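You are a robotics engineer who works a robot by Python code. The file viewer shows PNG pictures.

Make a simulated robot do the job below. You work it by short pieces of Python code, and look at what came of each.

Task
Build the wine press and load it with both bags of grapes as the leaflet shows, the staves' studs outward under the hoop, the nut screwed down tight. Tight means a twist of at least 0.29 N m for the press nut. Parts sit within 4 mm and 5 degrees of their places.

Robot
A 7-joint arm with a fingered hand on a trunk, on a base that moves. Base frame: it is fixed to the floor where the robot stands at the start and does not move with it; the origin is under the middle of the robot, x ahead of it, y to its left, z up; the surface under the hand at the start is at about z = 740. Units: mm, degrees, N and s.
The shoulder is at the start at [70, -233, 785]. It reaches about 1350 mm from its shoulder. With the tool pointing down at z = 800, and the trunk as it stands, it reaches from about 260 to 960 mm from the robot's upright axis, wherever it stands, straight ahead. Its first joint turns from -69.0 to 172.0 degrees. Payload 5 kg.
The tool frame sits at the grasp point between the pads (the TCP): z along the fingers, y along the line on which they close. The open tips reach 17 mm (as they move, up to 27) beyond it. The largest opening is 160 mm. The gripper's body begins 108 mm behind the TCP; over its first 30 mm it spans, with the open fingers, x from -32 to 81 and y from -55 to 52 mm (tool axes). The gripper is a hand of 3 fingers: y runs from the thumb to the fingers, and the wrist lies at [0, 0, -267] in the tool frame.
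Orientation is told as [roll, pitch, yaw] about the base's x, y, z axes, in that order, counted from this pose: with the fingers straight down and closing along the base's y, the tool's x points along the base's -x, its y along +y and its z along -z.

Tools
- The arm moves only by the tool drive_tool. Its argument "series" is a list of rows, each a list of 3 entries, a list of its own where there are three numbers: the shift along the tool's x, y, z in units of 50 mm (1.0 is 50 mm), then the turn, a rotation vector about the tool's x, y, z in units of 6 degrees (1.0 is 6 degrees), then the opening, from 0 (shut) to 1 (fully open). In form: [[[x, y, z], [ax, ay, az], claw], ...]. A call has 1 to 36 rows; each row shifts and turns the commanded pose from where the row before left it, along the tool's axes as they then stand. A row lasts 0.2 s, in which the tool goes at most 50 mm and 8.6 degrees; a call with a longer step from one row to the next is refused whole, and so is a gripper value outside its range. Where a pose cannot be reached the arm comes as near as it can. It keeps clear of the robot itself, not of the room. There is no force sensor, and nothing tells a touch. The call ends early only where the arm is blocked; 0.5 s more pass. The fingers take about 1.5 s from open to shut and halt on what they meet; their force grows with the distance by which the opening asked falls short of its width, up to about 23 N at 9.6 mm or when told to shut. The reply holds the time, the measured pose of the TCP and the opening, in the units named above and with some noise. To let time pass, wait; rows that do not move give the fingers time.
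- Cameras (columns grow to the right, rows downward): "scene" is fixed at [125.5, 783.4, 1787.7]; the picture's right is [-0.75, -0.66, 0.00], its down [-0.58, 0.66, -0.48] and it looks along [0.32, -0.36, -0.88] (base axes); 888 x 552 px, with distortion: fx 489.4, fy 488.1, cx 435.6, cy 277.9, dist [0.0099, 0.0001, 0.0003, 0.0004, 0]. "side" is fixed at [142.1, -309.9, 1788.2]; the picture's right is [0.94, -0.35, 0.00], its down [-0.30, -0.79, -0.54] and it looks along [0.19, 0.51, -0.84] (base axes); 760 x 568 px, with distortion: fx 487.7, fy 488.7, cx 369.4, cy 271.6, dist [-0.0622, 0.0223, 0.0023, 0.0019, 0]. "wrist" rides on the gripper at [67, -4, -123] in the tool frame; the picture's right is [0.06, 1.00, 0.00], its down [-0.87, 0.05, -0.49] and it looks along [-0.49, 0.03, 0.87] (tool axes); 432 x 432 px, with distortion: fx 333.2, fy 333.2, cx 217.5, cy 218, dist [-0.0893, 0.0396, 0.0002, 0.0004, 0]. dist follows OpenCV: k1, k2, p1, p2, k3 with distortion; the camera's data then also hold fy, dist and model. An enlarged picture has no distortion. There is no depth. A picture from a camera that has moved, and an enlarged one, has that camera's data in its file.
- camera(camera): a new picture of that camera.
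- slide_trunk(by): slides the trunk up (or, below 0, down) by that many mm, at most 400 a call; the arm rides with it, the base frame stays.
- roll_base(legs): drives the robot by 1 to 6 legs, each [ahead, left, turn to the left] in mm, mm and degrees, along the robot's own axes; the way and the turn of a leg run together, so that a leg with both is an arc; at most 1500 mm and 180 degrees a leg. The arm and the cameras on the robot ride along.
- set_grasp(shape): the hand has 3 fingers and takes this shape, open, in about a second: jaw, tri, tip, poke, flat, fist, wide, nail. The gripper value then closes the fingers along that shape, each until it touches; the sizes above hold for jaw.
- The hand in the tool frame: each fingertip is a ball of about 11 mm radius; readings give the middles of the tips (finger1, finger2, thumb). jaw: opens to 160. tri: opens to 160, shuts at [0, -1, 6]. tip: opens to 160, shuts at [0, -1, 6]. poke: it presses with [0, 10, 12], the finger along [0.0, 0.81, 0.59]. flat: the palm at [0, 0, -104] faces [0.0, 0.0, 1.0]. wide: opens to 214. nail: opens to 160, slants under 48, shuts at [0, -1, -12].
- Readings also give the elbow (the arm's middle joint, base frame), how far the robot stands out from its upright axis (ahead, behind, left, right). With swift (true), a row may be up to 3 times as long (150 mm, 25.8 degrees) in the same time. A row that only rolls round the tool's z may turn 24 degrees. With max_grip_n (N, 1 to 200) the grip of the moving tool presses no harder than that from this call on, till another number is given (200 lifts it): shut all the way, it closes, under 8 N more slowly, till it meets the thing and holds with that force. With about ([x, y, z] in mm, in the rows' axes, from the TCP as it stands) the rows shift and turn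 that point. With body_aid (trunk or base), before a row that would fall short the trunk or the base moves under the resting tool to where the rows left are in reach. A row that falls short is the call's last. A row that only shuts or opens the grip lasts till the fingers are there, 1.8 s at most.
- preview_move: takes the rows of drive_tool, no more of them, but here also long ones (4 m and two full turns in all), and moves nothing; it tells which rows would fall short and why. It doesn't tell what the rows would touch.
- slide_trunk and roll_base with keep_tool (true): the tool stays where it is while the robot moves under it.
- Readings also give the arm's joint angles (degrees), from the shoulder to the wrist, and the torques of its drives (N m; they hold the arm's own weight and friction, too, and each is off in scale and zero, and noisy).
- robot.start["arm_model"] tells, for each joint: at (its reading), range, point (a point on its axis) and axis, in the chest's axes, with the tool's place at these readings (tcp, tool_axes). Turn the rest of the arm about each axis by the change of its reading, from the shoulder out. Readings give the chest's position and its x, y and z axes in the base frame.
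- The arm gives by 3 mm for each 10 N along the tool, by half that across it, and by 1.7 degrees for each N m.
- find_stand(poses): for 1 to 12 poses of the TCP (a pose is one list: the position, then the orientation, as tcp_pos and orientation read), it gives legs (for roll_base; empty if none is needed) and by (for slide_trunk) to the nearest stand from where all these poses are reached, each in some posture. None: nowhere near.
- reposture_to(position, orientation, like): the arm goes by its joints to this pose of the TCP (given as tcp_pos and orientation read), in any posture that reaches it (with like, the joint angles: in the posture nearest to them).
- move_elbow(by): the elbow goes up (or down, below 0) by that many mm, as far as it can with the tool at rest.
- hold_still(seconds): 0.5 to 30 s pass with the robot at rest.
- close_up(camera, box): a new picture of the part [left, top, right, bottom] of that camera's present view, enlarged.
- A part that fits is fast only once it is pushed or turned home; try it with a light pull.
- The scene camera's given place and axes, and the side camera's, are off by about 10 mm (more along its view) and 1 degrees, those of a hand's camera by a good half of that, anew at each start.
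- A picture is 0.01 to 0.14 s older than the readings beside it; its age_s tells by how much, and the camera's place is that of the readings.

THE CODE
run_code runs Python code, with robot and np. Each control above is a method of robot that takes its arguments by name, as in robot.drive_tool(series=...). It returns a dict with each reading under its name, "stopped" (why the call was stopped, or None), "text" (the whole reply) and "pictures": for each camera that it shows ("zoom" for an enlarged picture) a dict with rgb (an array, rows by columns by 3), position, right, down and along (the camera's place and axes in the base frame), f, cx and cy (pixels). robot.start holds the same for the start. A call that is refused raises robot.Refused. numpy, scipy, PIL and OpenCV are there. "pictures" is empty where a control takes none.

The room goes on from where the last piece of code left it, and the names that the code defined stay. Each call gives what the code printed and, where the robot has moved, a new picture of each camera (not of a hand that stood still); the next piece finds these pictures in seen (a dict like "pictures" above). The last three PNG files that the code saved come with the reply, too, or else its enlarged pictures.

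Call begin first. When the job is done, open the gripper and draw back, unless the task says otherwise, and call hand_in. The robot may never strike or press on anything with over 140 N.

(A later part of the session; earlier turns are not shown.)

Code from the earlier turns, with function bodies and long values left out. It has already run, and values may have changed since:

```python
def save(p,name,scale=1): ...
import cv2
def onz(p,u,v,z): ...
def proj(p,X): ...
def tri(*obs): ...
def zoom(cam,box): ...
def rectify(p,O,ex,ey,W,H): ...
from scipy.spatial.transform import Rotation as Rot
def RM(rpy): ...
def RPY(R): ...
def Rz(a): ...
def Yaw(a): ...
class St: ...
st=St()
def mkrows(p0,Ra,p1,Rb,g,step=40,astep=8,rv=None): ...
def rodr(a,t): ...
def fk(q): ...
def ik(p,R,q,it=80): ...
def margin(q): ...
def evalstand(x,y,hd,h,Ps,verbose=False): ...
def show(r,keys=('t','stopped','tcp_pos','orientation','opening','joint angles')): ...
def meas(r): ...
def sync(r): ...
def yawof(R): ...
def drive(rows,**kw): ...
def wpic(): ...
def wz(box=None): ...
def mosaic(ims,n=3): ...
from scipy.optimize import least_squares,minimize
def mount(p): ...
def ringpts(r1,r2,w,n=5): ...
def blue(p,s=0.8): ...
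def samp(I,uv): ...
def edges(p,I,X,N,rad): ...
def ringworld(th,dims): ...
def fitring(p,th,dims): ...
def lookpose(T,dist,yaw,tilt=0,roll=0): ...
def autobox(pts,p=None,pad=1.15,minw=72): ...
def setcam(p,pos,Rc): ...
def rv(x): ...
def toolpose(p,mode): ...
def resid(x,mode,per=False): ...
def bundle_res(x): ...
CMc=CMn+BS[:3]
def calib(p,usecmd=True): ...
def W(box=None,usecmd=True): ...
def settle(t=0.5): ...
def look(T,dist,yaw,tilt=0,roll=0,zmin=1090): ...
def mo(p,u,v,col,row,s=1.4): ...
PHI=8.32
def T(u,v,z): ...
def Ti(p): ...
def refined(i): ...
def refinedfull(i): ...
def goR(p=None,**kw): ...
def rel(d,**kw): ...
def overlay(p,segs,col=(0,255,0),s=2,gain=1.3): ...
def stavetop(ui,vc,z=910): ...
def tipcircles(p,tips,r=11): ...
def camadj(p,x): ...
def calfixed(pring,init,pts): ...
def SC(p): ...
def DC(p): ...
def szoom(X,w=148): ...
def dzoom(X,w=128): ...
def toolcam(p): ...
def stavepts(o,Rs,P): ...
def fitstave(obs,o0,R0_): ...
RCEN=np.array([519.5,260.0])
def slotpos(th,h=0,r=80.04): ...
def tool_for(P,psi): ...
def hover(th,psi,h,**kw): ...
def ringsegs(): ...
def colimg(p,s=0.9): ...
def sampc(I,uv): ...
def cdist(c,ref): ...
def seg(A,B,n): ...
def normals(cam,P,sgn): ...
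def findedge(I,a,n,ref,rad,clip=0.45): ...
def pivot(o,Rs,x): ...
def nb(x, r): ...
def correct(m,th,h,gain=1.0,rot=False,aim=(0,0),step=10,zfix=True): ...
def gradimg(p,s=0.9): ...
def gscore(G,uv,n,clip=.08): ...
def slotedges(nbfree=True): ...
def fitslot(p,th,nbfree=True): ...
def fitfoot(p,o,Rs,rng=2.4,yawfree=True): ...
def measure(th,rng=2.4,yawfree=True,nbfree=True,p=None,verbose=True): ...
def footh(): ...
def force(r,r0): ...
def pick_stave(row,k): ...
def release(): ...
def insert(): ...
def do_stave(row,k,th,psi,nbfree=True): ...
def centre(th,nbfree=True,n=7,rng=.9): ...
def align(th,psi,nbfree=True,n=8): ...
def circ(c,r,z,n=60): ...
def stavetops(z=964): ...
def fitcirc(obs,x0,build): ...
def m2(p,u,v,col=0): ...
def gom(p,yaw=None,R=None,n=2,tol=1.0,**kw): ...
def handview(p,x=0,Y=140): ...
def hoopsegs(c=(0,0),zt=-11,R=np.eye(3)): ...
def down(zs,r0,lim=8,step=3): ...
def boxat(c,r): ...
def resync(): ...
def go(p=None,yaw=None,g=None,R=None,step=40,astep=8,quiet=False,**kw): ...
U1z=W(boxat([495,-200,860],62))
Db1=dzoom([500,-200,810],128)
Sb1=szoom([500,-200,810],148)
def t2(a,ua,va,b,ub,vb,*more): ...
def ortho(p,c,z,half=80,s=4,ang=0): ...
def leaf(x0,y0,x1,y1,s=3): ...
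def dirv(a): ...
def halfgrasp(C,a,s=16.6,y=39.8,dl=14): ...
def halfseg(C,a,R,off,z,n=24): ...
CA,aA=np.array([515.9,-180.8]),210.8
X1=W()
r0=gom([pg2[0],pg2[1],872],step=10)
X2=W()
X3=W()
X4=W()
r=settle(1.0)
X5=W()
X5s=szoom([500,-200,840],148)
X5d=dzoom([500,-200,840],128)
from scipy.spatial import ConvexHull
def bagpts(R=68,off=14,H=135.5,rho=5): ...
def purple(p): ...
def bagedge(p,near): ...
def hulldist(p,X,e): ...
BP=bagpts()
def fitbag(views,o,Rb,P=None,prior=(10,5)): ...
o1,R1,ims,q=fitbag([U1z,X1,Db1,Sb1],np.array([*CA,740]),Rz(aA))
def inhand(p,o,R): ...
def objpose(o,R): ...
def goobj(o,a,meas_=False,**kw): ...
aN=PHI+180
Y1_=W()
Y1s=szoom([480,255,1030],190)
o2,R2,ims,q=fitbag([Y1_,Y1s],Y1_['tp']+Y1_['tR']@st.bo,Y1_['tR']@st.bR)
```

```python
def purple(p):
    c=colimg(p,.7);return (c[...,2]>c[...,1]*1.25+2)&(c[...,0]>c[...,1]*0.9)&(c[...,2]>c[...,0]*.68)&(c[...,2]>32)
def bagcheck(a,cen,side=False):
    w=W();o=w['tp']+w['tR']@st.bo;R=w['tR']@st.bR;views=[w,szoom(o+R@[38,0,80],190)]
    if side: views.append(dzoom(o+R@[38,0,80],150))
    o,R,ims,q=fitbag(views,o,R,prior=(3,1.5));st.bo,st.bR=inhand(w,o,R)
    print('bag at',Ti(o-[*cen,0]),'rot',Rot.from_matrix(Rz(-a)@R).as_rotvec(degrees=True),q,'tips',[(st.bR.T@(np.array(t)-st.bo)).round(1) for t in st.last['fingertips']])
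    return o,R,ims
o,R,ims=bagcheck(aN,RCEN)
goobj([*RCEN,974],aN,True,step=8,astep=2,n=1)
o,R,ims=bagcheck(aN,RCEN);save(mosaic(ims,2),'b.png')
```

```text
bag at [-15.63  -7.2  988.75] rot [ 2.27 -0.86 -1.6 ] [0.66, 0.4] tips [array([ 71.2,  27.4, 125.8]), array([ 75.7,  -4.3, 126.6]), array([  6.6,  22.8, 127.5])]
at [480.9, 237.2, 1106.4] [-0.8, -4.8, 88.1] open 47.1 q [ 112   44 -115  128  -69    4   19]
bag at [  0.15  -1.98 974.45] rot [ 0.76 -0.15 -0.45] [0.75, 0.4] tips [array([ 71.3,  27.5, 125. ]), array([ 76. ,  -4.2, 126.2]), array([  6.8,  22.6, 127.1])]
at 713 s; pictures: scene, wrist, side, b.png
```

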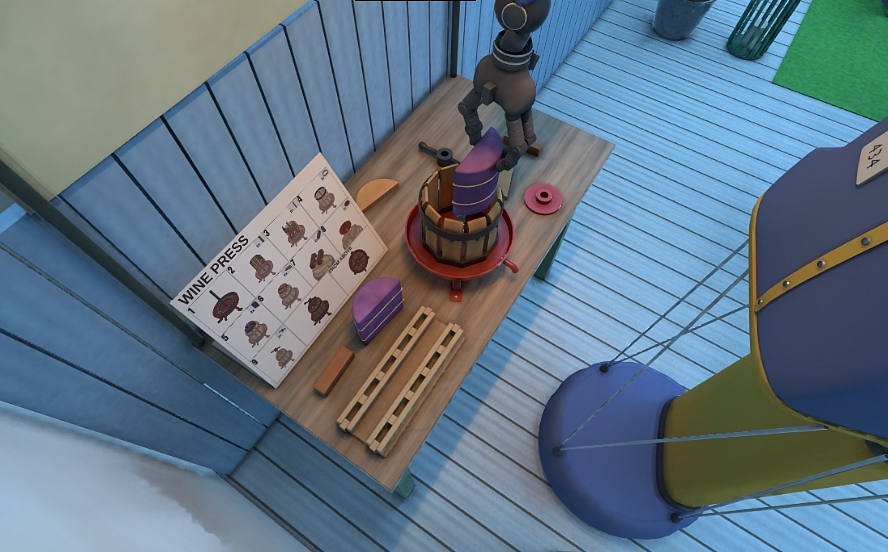

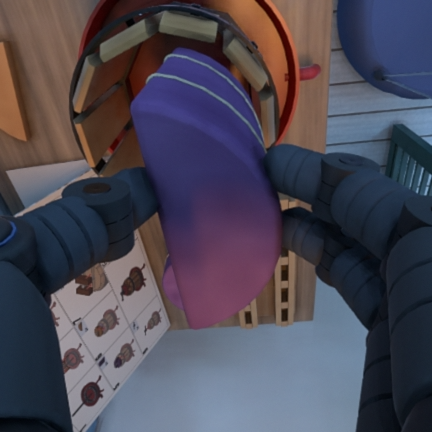

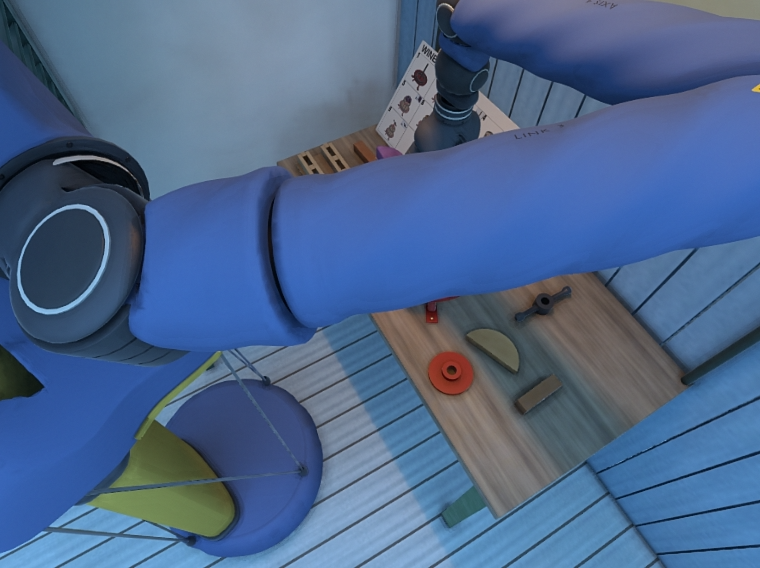

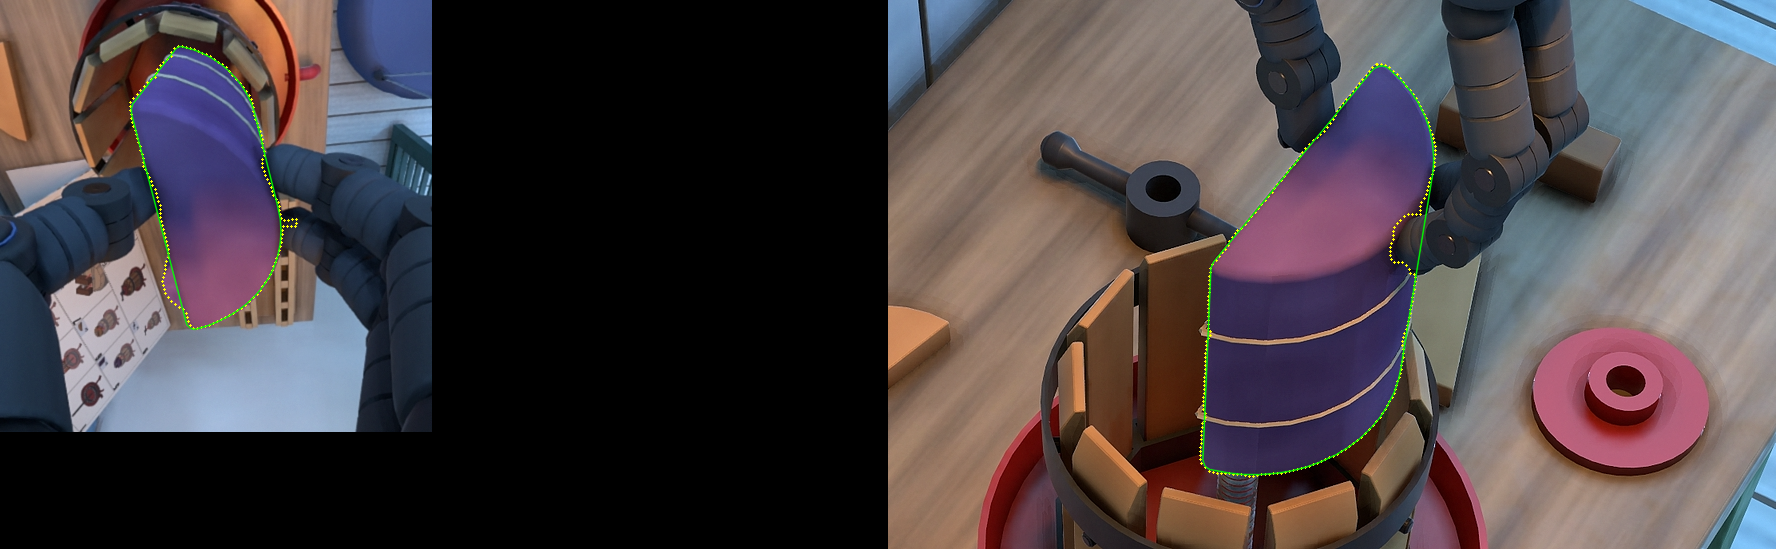

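```python
tc=RCEN+Rz(PHI)[:2,:2]@[0.3,-0.8]
goobj([*tc,970],aN,False,step=8,astep=2,quiet=True);r0=settle()
for z in (955,930,910,890,870,858):
    goobj([*tc,z],aN,False,step=7,quiet=True);r=settle();F=force(r,r0);print(z,r['tcp_pos'],F,r['opening']);r0=r
    if F[2]>3 or np.hypot(*F[:2])>4: break
w=W();print([w['tp']+w['tR']@t for t in r['fingertips']])
o,R,ims=fitbag([w],w['tp']+w['tR']@st.bo,w['tR']@st.bR,prior=(2,1))[:3];print('bag at',Ti(o-[*RCEN,0]),'rot',Rot.from_matrix(Rz(-aN)@R).as_rotvec(degrees=True))
save(mosaic([ims[0],szoom([500,255,970],170)],2),'b.png')
```

```text
955 [482.1, 235.9, 1087.5] [ 0.91  0.38 -0.72] 47.1
930 [482.6, 235.0, 1064.2] [ 1.86 -0.13 -1.58] 47.1
910 [481.3, 234.8, 1042.1] [ 1.41  0.63 -2.02] 47.1
890 [481.7, 235.1, 1023.5] [ 0.83  0.03 -0.83] 47.0
870 [483.2, 234.0, 1004.3] [ 1.64  0.49 -1.63] 47.0
858 [481.2, 234.5, 990.9] [ 0.14 -0.71  0.3 ] 46.9
[array([453.44, 220.21, 984.81]), array([444.24, 250.88, 986.08]), array([516.61, 234.38, 987.2 ])]
bag at [  4.5   25.76 864.32] rot [-14.58   2.6    4.7 ]
at 722 s; pictures: scene, wrist, side, b.png
```

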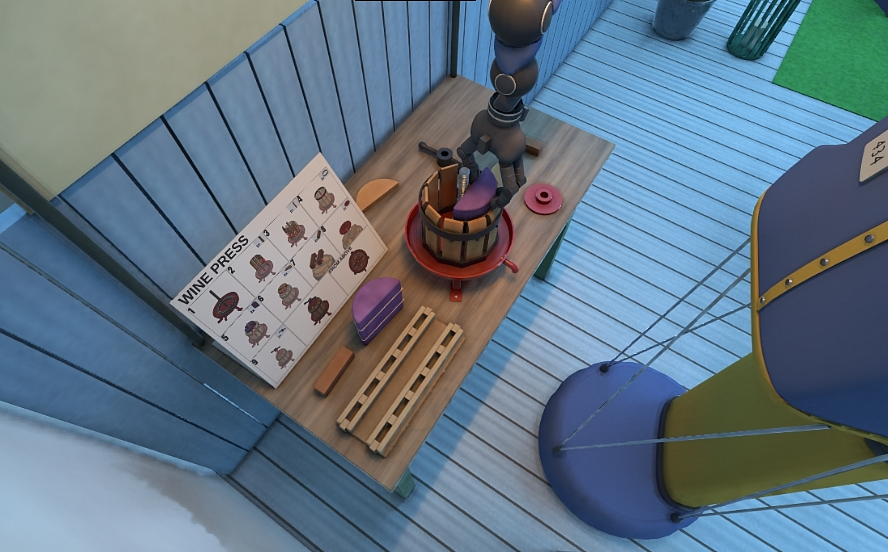

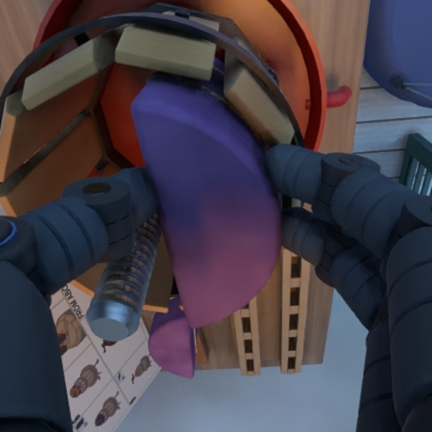

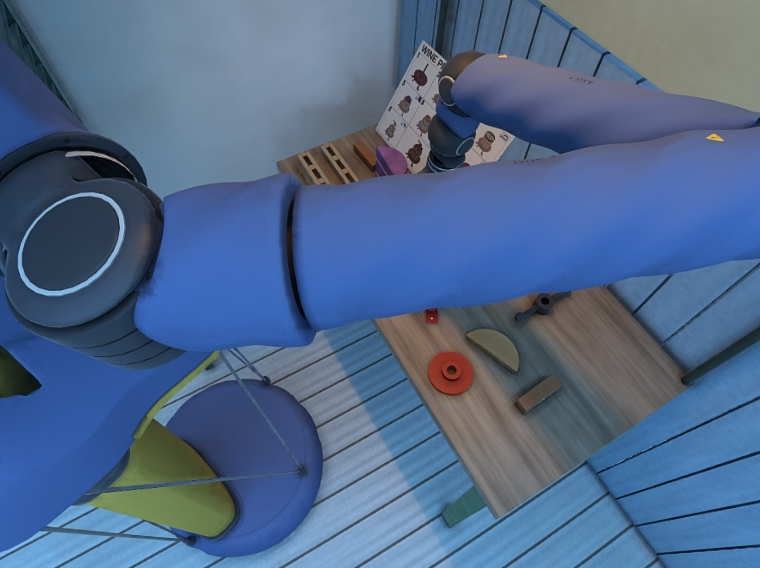

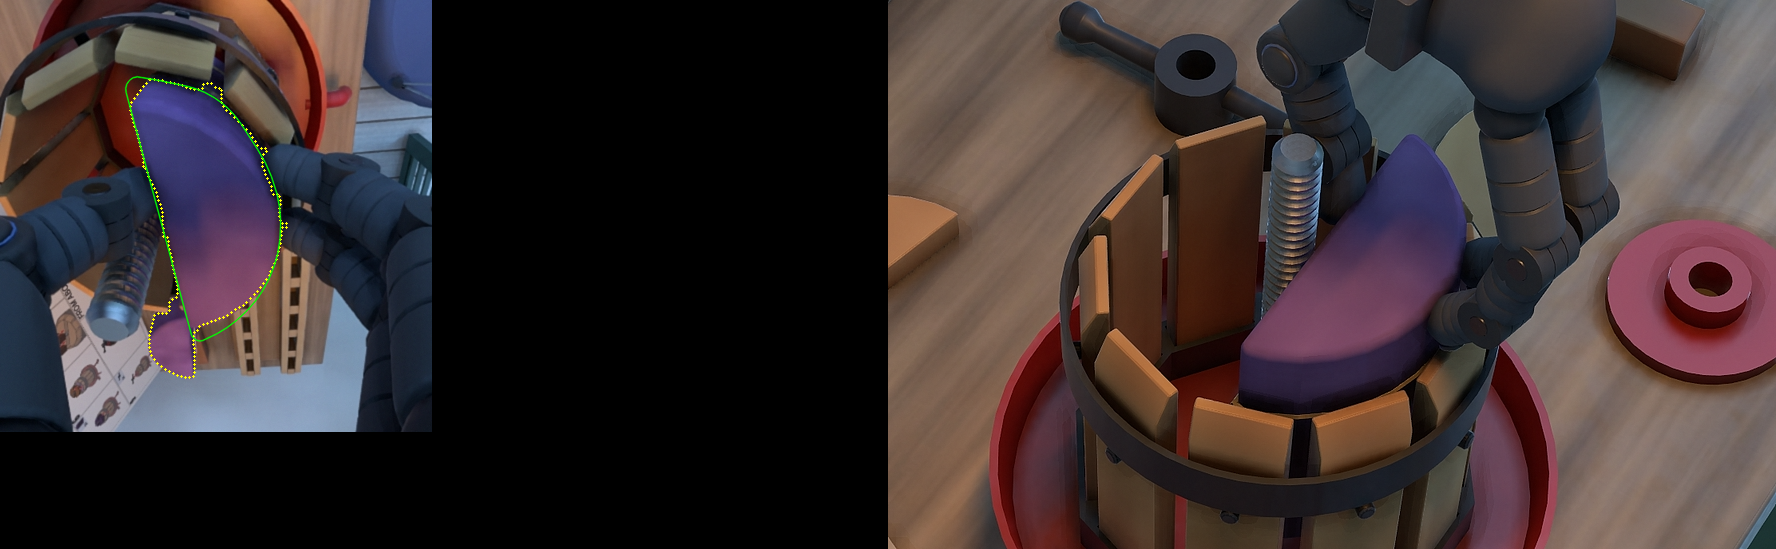

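```python
rel([*(dirv(PHI+90)[:2]*1.0),-5],quiet=True,step=3);r0=settle()
for i in range(8):
    rel([0,0,-1.5],quiet=True);r=settle();F=force(r,r0);print(r['tcp_pos'],F)
    if F[2]>1.8: break
w=W();print([w['tp']+w['tR']@t for t in r['fingertips']],'bag foot',Ti(w['tp']+w['tR']@st.bo-[*RCEN,0]))
rel([0,0,0.8],quiet=True)
goR(g=0.47,quiet=True);r=settle(1.0);print(r['opening'],force(r,r0))
rel([*(dirv(PHI-90)[:2]*3),30],step=8,quiet=True);goR([st.p[0],st.p[1],1110],quiet=True);settle()
save(szoom([510,255,950],150),'b.png')
```

```text
[482.5, 236.0, 985.4] [-0.06  0.15 -0.3 ]
[480.9, 235.7, 985.6] [-0.43 -0.19  3.68]
[array([453.6 , 221.56, 978.34]), array([445.05, 252.34, 980.25]), array([516.75, 235.82, 980.54])] bag foot [  0.72  -1.13 853.42]
75.2 [-0.09 -0.01  7.65]
at 732 s; pictures: scene, wrist, side, b.png
```

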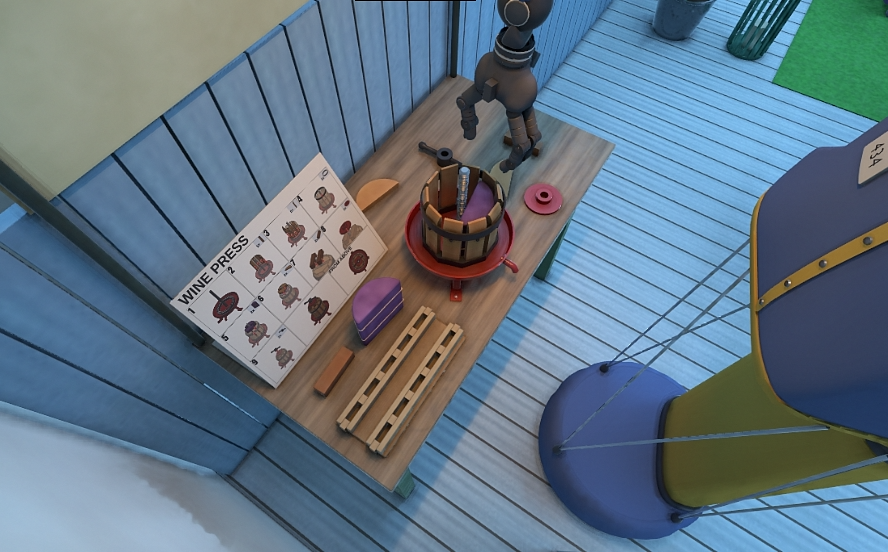

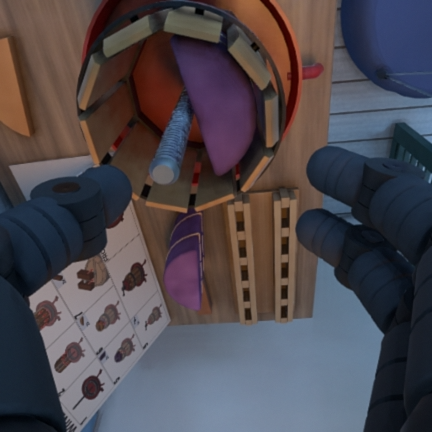

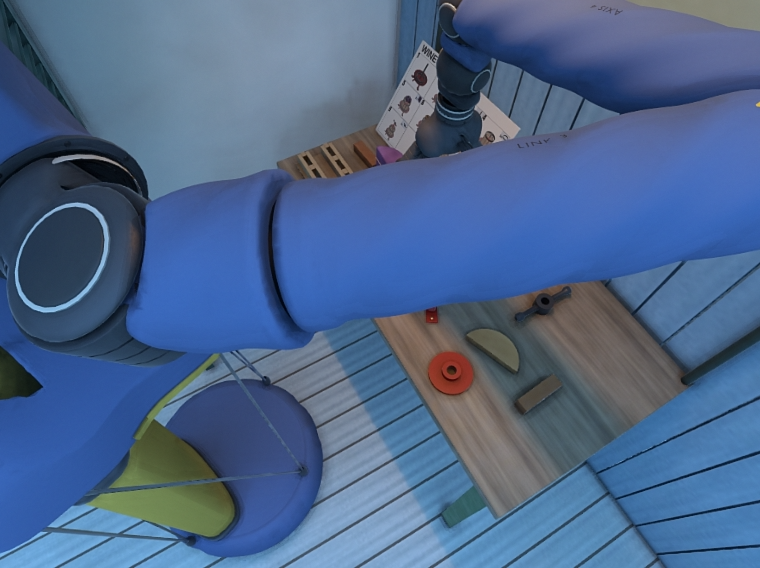

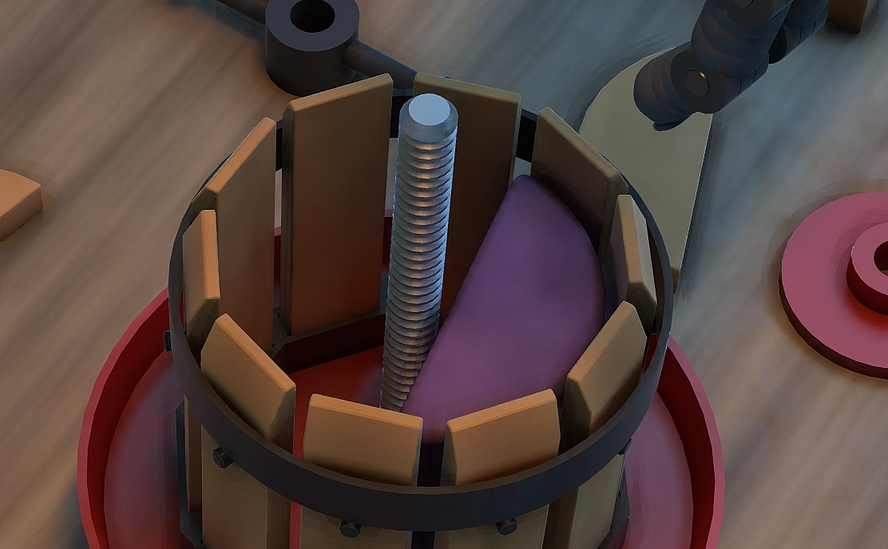

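```python
def topview(z=940,yaw=PHI+90,dist=340,r=85):
    go([st.p[0],st.p[1],max(st.p[2],1110)],R=st.R,quiet=True)
    p,R=lookpose([*RCEN,z],dist,yaw,29,-1.7);p[2]=max(p[2],1110);go(p,yaw,R=R,quiet=True);settle()
    return W(autobox(circ(RCEN,r,z+15),pad=1.02))
K2=topview()
save(mosaic([overlay(K2,[halfseg(RCEN,aN,68,14,936)]+stavetops()),ortho(K2,RCEN,936,half=86,s=5,ang=PHI)],2),'a.png')
```

```text
at 735 s; pictures: scene, wrist, side, a.png
```

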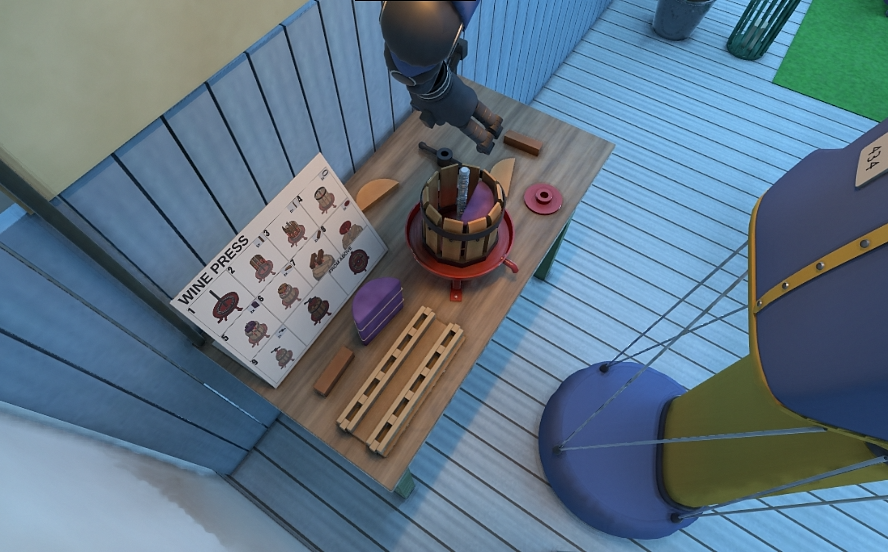

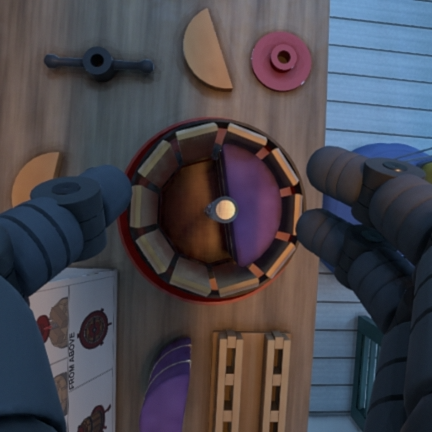

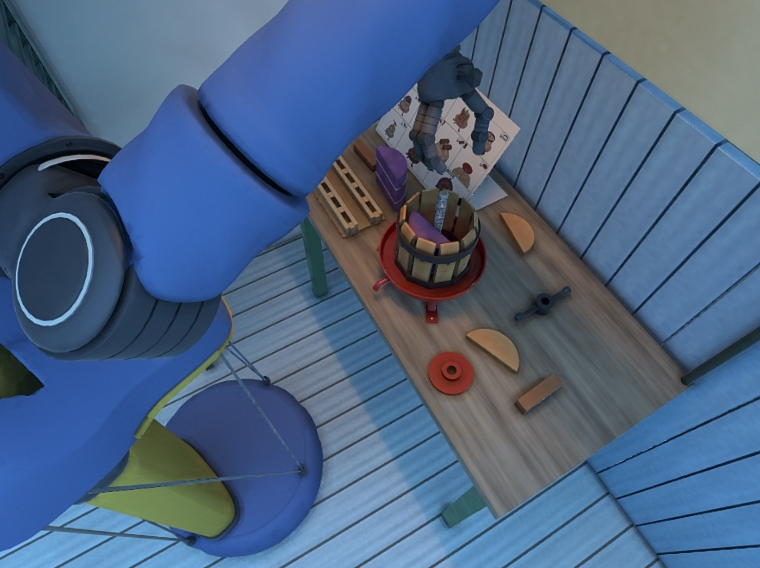

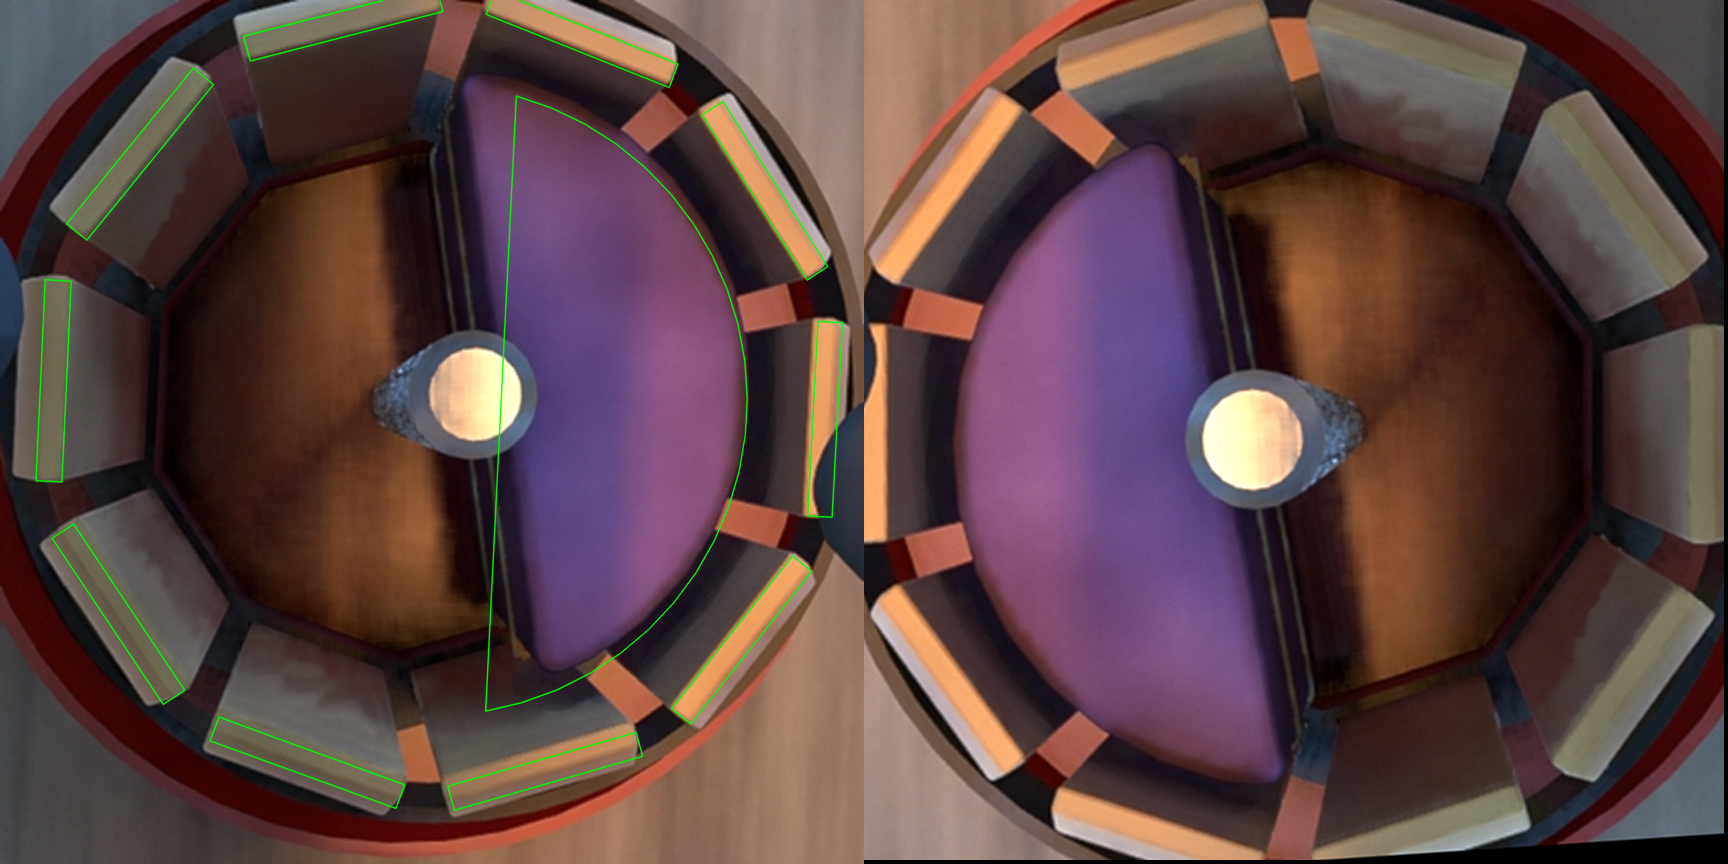

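```python
def PW(u,v,z): return np.array([*RCEN,0])+T(u,v,z)
go([480,200,1120],PHI+90,g=1.0,quiet=True);r=settle();TH_=np.array(r['fingertips'][2]);print(TH_)
def thumbto(P,yaw=None,meas_=False,**kw):
    yaw=st.yaw if yaw is None else yaw;R=Yaw(yaw);p=np.array(P)-R@TH_
    if meas_: return gom(p,yaw,R=R,**kw)
    go(p-st.off,yaw,R=R,quiet=True,**kw);return settle()
thumbto(PW(16,-48,1060),meas_=True,n=0)
r0=thumbto(PW(16,-48,975),meas_=True,step=20)
r=thumbto(PW(16,-48,950),step=8);print(force(r,r0));r0=r
r=thumbto(PW(16,-48,930),step=8);print(force(r,r0));r0=r
for u in (8,4,0,-3):
    r=thumbto(PW(u,-48,930),step=1.5);p_,R_=meas(r);print(u,Ti(p_+R_@r['fingertips'][2]-[*RCEN,0]),force(r,r0))
r=thumbto(PW(10,-48,930),step=3);r=thumbto(PW(12,-48,985),step=15)
K2=topview()
save(mosaic([overlay(K2,[halfseg(RCEN,aN,68,14,936)]+stavetops()),ortho(K2,RCEN,936,half=86,s=5,ang=PHI)],2),'a.png')
```

```text
[  0.4 -92.5   4.8]
at [452.3, 201.0, 1061.9] [-0.3, 0.0, 98.4] open 159.5 q [ 115   41 -125  131  -65    2   12]
at [450.8, 203.9, 980.1] [-0.3, 0.0, 98.4] open 159.5 q [ 104   41 -124  128  -64   -7    9]
[ 1.25  0.46 -1.39]
[ 0.48 -0.16 -1.05]
8 [  8.89 -47.51 929.99] [ 0.39 -0.43  0.74]
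4 [  5.83 -46.58 930.78] [ 0.45 -0.13  1.62]
0 [  0.19 -46.73 927.78] [1.82 0.08 1.04]
-3 [ -1.26 -45.16 932.14] [ 2.14 -1.84  3.43]
at 761 s; pictures: scene, wrist, side, a.png
```

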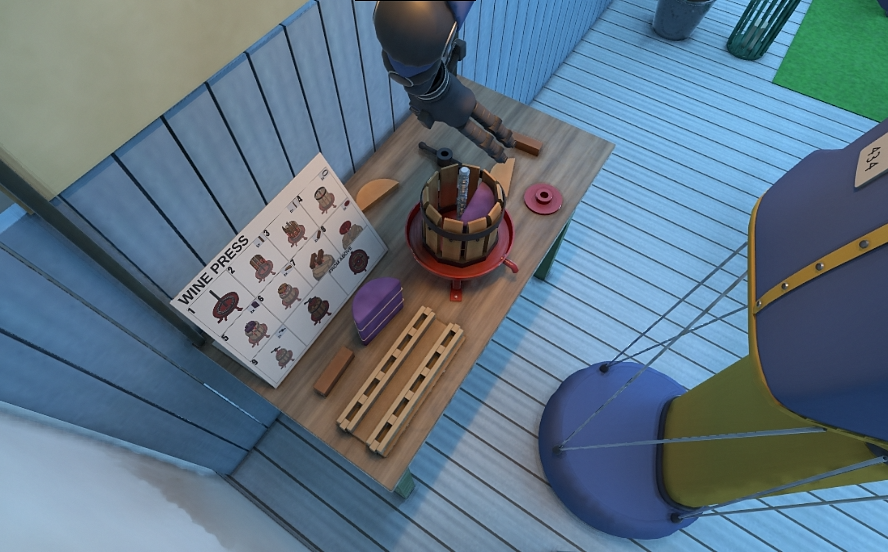

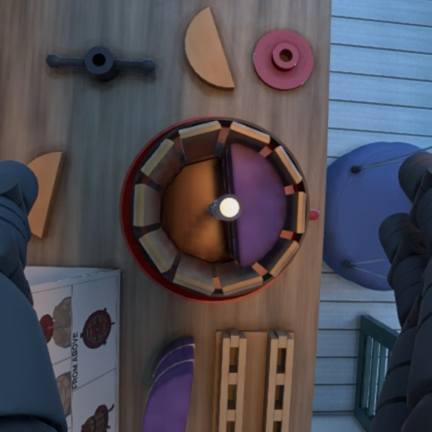

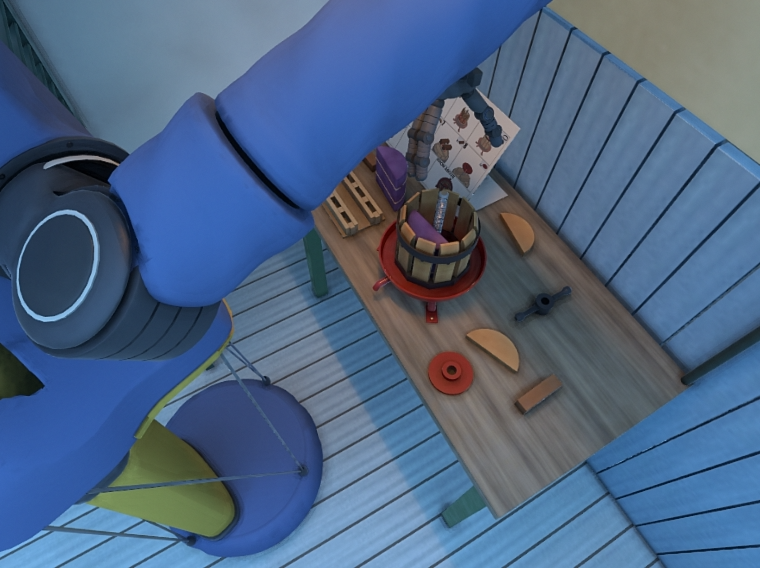

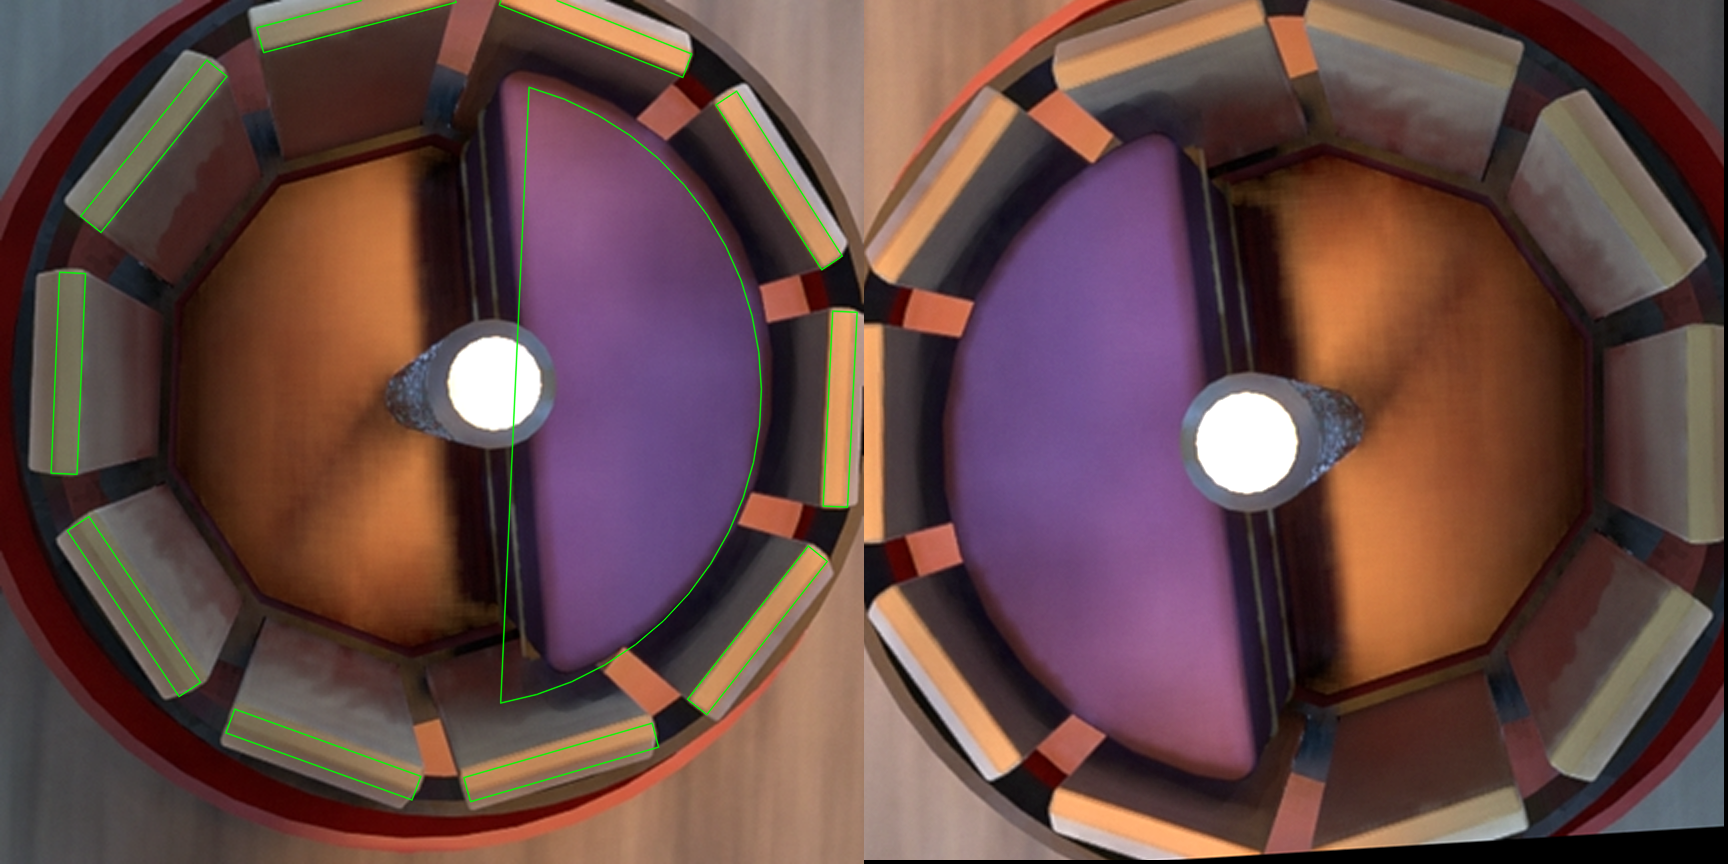

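```python
def thumbpos(r=None):
    r=st.last if r is None else r;p_,R_=meas(r);return Ti(p_+R_@r['fingertips'][2]-[*RCEN,0])
def topdrag(u,v,du,dv,ztop,N=3.5,yaw=None,n=3):
    yaw=PHI+90 if yaw is None else yaw
    thumbto(PW(u,v,1075),yaw=yaw,meas_=True,n=0)
    r0=thumbto(PW(u,v,ztop+22),meas_=True,step=20);z=ztop+16
    r0=thumbto(PW(u,v,z),step=3)
    for i in range(12):
        z-=1.0;r=thumbto(PW(u,v,z));F=force(r,r0)
        if F[2]>N: break
    print('pressed',z,thumbpos(),F)
    for k in range(1,n+1):
        r=thumbto(PW(u+du*k/n,v+dv*k/n,z),step=1.2);print(thumbpos(),Ti(force(r,r0)))
    thumbto(PW(u+du,v+dv,z+30),step=6);thumbto(PW(u+du,v+dv,1080),step=30)
def showtop(z=936,segs=(),half=86):
    K=topview(z);im=ortho(K,RCEN,z,half=half,s=5,ang=PHI)
    for s_ in segs:
        q=np.array([Ti(x-[*RCEN,0])[:2] for x in s_]);cv2.polylines(im,[np.round(np.c_[(q[:,0]+half)*5,(half-q[:,1])*5]*16).astype(np.int32)],False,(0,255,0),1,cv2.LINE_AA,4)
    save(im,'a.png');return K
topdrag(-33,44,7,3,939)
K2=showtop(936,[halfseg(RCEN,aN,68,14,936)])
```

```text
at [389.2, 287.8, 1078.0] [-0.3, -0.1, 98.4] open 159.8 q [ 114   29 -121  132  -63    4   25]
at [391.1, 286.0, 966.9] [-0.3, -0.1, 98.4] open 159.8 q [ 105   27 -126  128  -59   -7   21]
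pressed 947.0 [-32.71  48.16 950.64] [ 0.09 -0.24  5.24]
[-34.62  47.95 949.57] [-1.16 -1.26  5.31]
[-27.56  47.76 950.63] [-0.75 -0.56  6.27]
[-25.8   49.92 952.03] [-1.18 -1.43  7.73]
at 787 s; pictures: scene, wrist, side, a.png
```

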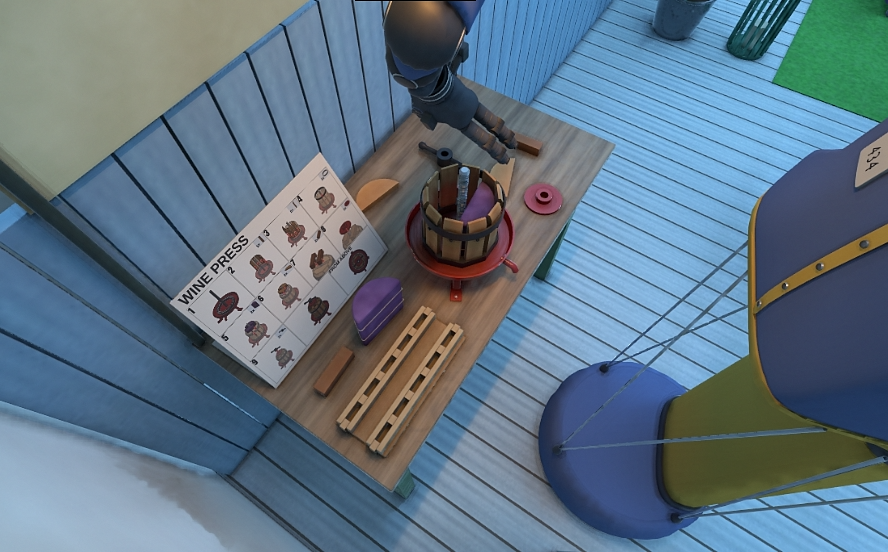

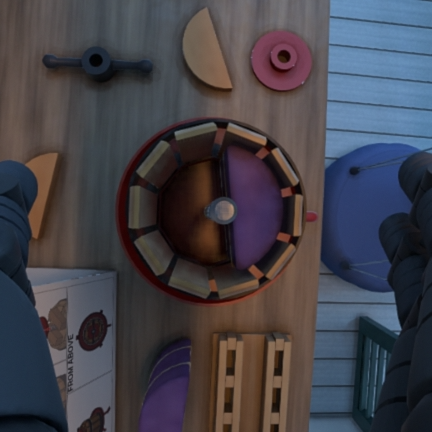

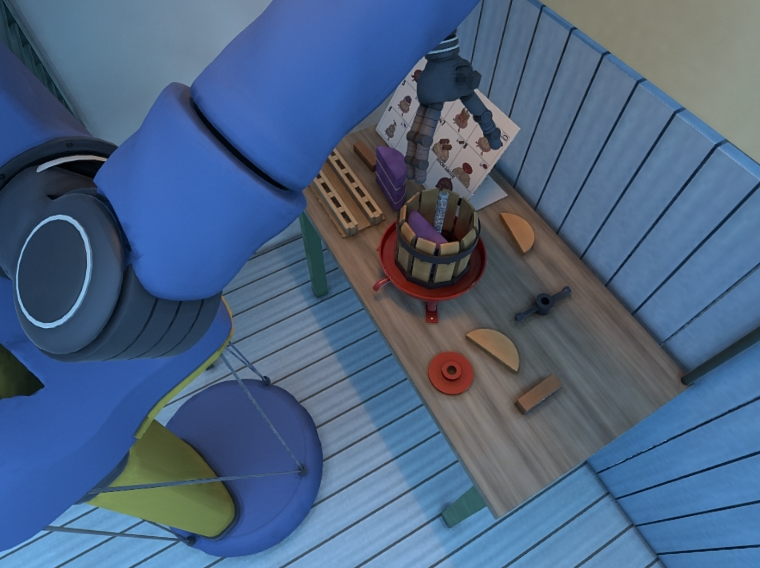

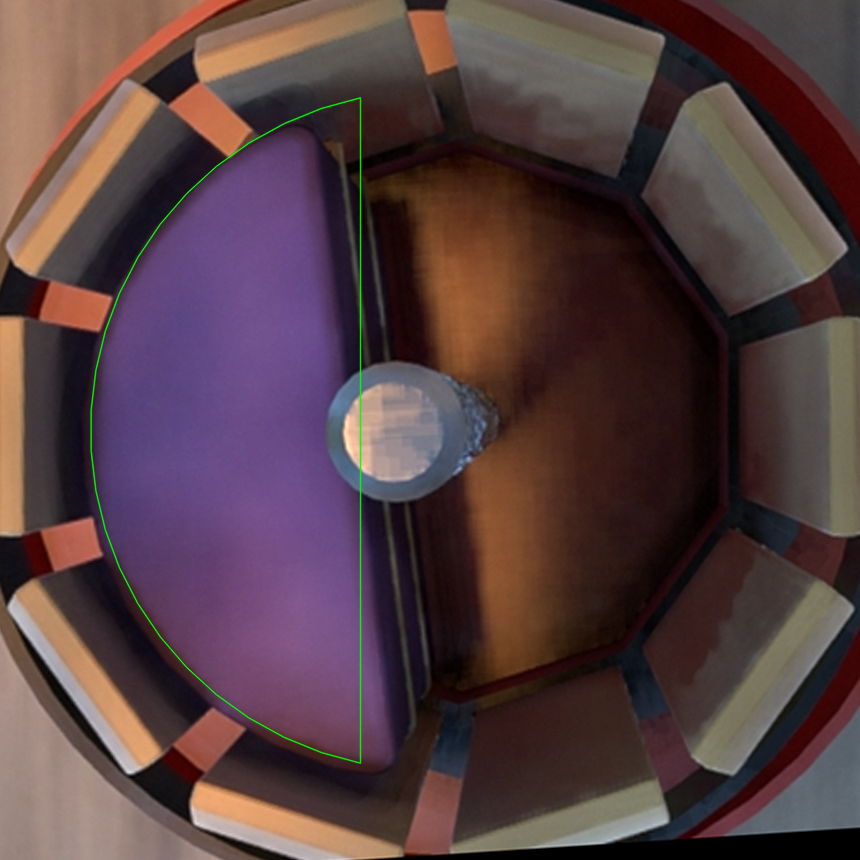

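```python
def facepush(v,us,z=929,ustart=10,yaw=None,lim=8,sgn=1):
    yaw=PHI+90 if yaw is None else yaw
    thumbto(PW(ustart,v,1075),yaw=yaw,meas_=True,n=0)
    r0=thumbto(PW(ustart,v,975),meas_=True,step=20)
    r=thumbto(PW(ustart,v,952),step=8);print(force(r,r0));r0=r
    r=thumbto(PW(ustart,v,z),step=6);print(force(r,r0),thumbpos());r0=r
    for u in us:
        r=thumbto(PW(u,v,z),step=1.2);F=force(r,r0);print(u,thumbpos(),Ti(F))
        if np.linalg.norm(F)>lim: break
    w=W()
    thumbto(PW(ustart,v,z),step=1.5);thumbto(PW(ustart,v,985),step=15);return w
w=facepush(-55,(2,-1,-3,-5,-7,-9))
K2=showtop(936,[halfseg(RCEN,aN,68,14,936)])
```

```text
at [444.2, 196.7, 1080.0] [-0.2, 0.0, 98.3] open 159.8 q [ 123   37 -134  133  -57    4   14]
at [446.9, 193.3, 981.2] [-0.3, 0.0, 98.4] open 159.8 q [ 105   42 -124  129  -65   -7    9]
[ 1.06  0.94 -1.91]
[ 1.13  0.37 -1.32] [  9.56 -54.84 927.92]
2 [  1.81 -53.46 928.12] [ 0.8  -0.26  0.37]
-1 [ -0.49 -53.7  926.79] [ 1.89 -1.93  1.06]
-3 [ -3.47 -54.53 928.38] [ 2.86 -1.96  1.74]
-5 [ -5.82 -54.24 928.64] [ 3.06 -1.9   2.55]
-7 [ -6.49 -54.78 928.38] [ 3.35 -3.02  2.09]
-9 [ -8.69 -54.38 929.86] [ 2.74 -4.63  4.45]
at 814 s; pictures: scene, wrist, side, a.png
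```

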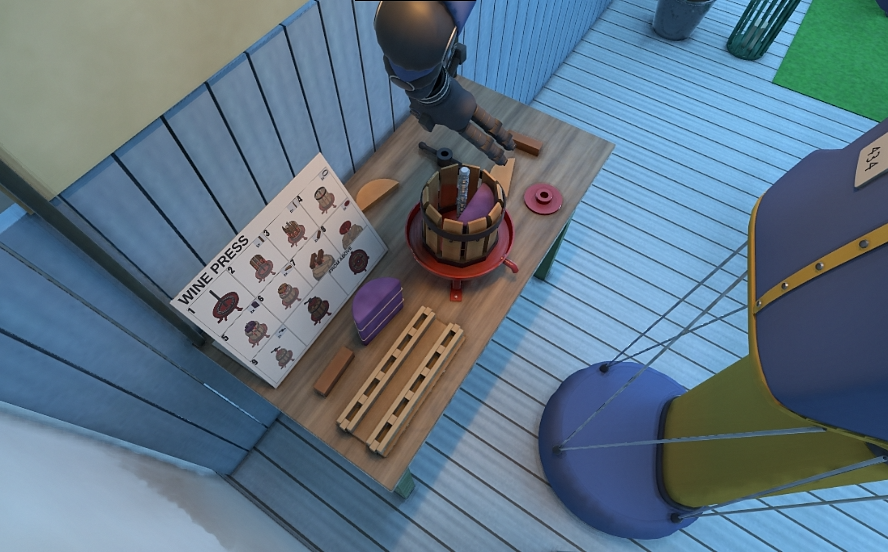

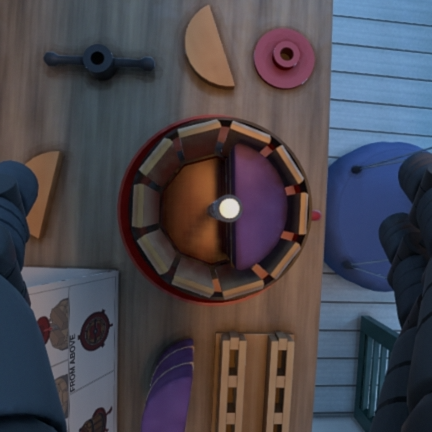

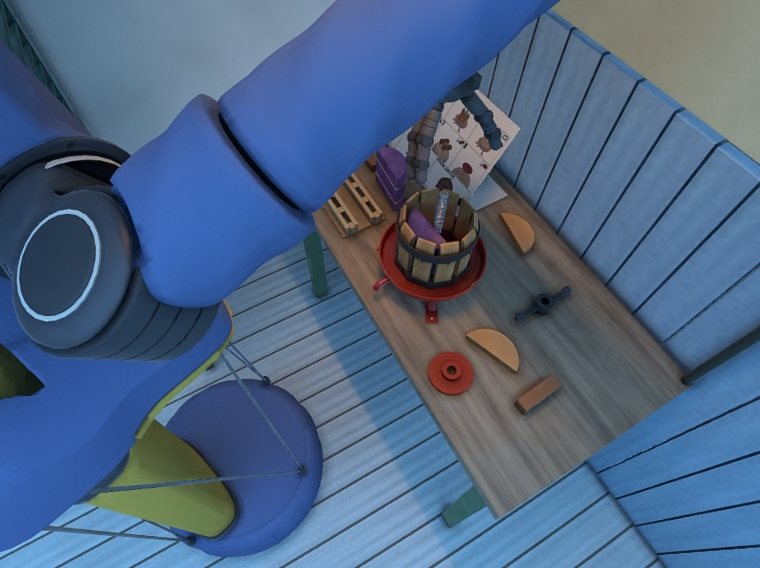

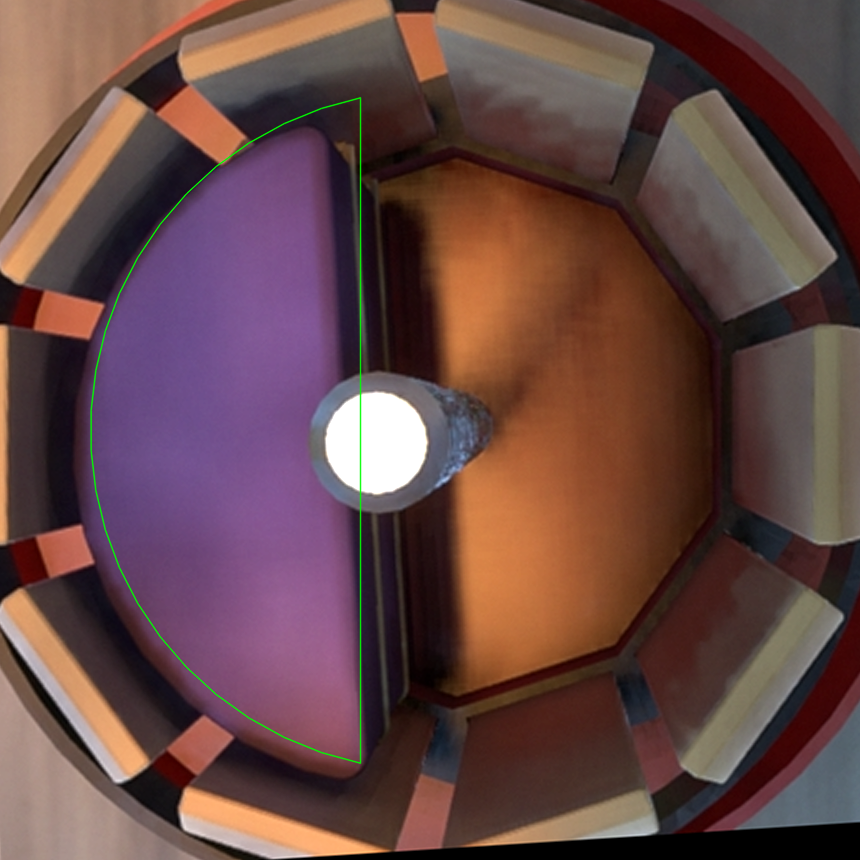

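```python
def circscore(G,p,c,r,z,n=48,mask=None):
    a=np.linspace(0,2*np.pi,n,endpoint=False);d=np.c_[np.cos(a),np.sin(a),0*a];X=np.array([c[0],c[1],z])+r*d
    uv=proj(p,X);nn=proj(p,X+.3*d)-uv;nn/=np.linalg.norm(nn,axis=1)[:,None]
    return gscore(G,uv,nn.T,.12)[0].mean()
def regtop(K):
    G=gradimg(K);best=max((circscore(G,K,RCEN+[dx,dy],7.3,1037.9)+circscore(G,K,RCEN+[dx,dy],10,1033)*.7,dx,dy) for dx in np.arange(-3.5,3.6,.25) for dy in np.arange(-3.5,3.6,.25))
    print('reg',np.round(best,2));K=dict(K);K['position']=K['position']-[best[1],best[2],0];return K
def drawuv(im,segs,half=86,s=5,col=(0,255,0)):
    for s_ in segs:
        q=np.array([Ti(x-[*RCEN,0])[:2] for x in s_]);cv2.polylines(im,[np.round(np.c_[(q[:,0]+half)*s,(half-q[:,1])*s]*16).astype(np.int32)],False,col,1,cv2.LINE_AA,4)
    return im
def orthoc(p,z,half=86,s=5):
    ex=Rz(PHI)@[1,0,0];ey=Rz(PHI)@[0,-1,0];O=np.array([*RCEN,z])-half*ex-half*ey
    return np.clip(rectify(p,O,2*half*ex,2*half*ey,2*half*s,2*half*s)[0]*1.5,0,255).astype(np.uint8)
def topview(z=940,yaw=PHI+90,dist=340,r=88):
    go([st.p[0],st.p[1],max(st.p[2],1110)],R=st.R,quiet=True)
    p,R=lookpose([*RCEN,z],dist,yaw,29.5,1.7);c=p+R@CMc;p[:2]-=c[:2]-RCEN;p[2]=max(p[2],1110);go(p-st.off,yaw,R=R,quiet=True);settle()
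    return regtop(W(autobox(circ(RCEN,r,z+15),pad=1.04),usecmd=False))
def bagtop(K,a0):
    best=None;G=gradimg(K);e=bagedge(K,[*(RCEN+dirv(a0)[:2]*45),939])
    q=np.array([Ti(onz(K,u,v,934.5)-[*RCEN,0]) for u,v in e]);q=q@Rz(a0-PHI);keep=(q[:,0]>19)&(np.hypot(q[:,0],q[:,1])>55);e=e[keep]
    f=lambda x:hulldist(K,BP@Rz(a0+x[2]).T+PW(x[0],x[1],803.5),e)
    s=least_squares(f,np.zeros(3),loss='soft_l1',f_scale=.5);return s.x
K2=regtop(K2);print(bagtop(K2,aN))
topdrag(-52,-4,0.5,7,939,N=3)
K2=topview();print(bagtop(K2,aN));save(drawuv(orthoc(K2,935),[halfseg(RCEN,aN,68,14,936)]),'a.png')
```

```text
reg [ 1.44 -0.75 -0.75]
[-1.92 -1.18  5.12]
at [375.5, 236.8, 1079.3] [-0.3, 0.0, 98.4] open 159.0 q [ 116   34 -122  138  -63    1   25]
at [377.6, 236.3, 966.5] [-0.3, 0.0, 98.3] open 159.0 q [ 102   33 -124  133  -63  -10   21]
pressed 948.0 [-51.87  -3.75 950.76] [-0.56  0.9   4.24]
[-51.54  -1.99 950.63] [-1.5  -1.02  4.23]
[-52.26   0.62 951.17] [-1.26 -1.44  4.56]
[-51.13   2.19 952.54] [-0.09 -0.57  3.42]
reg [ 1.31  0.25 -0.75]
[-1.49  1.22  2.44]
at 840 s; pictures: scene, wrist, side, a.png
```

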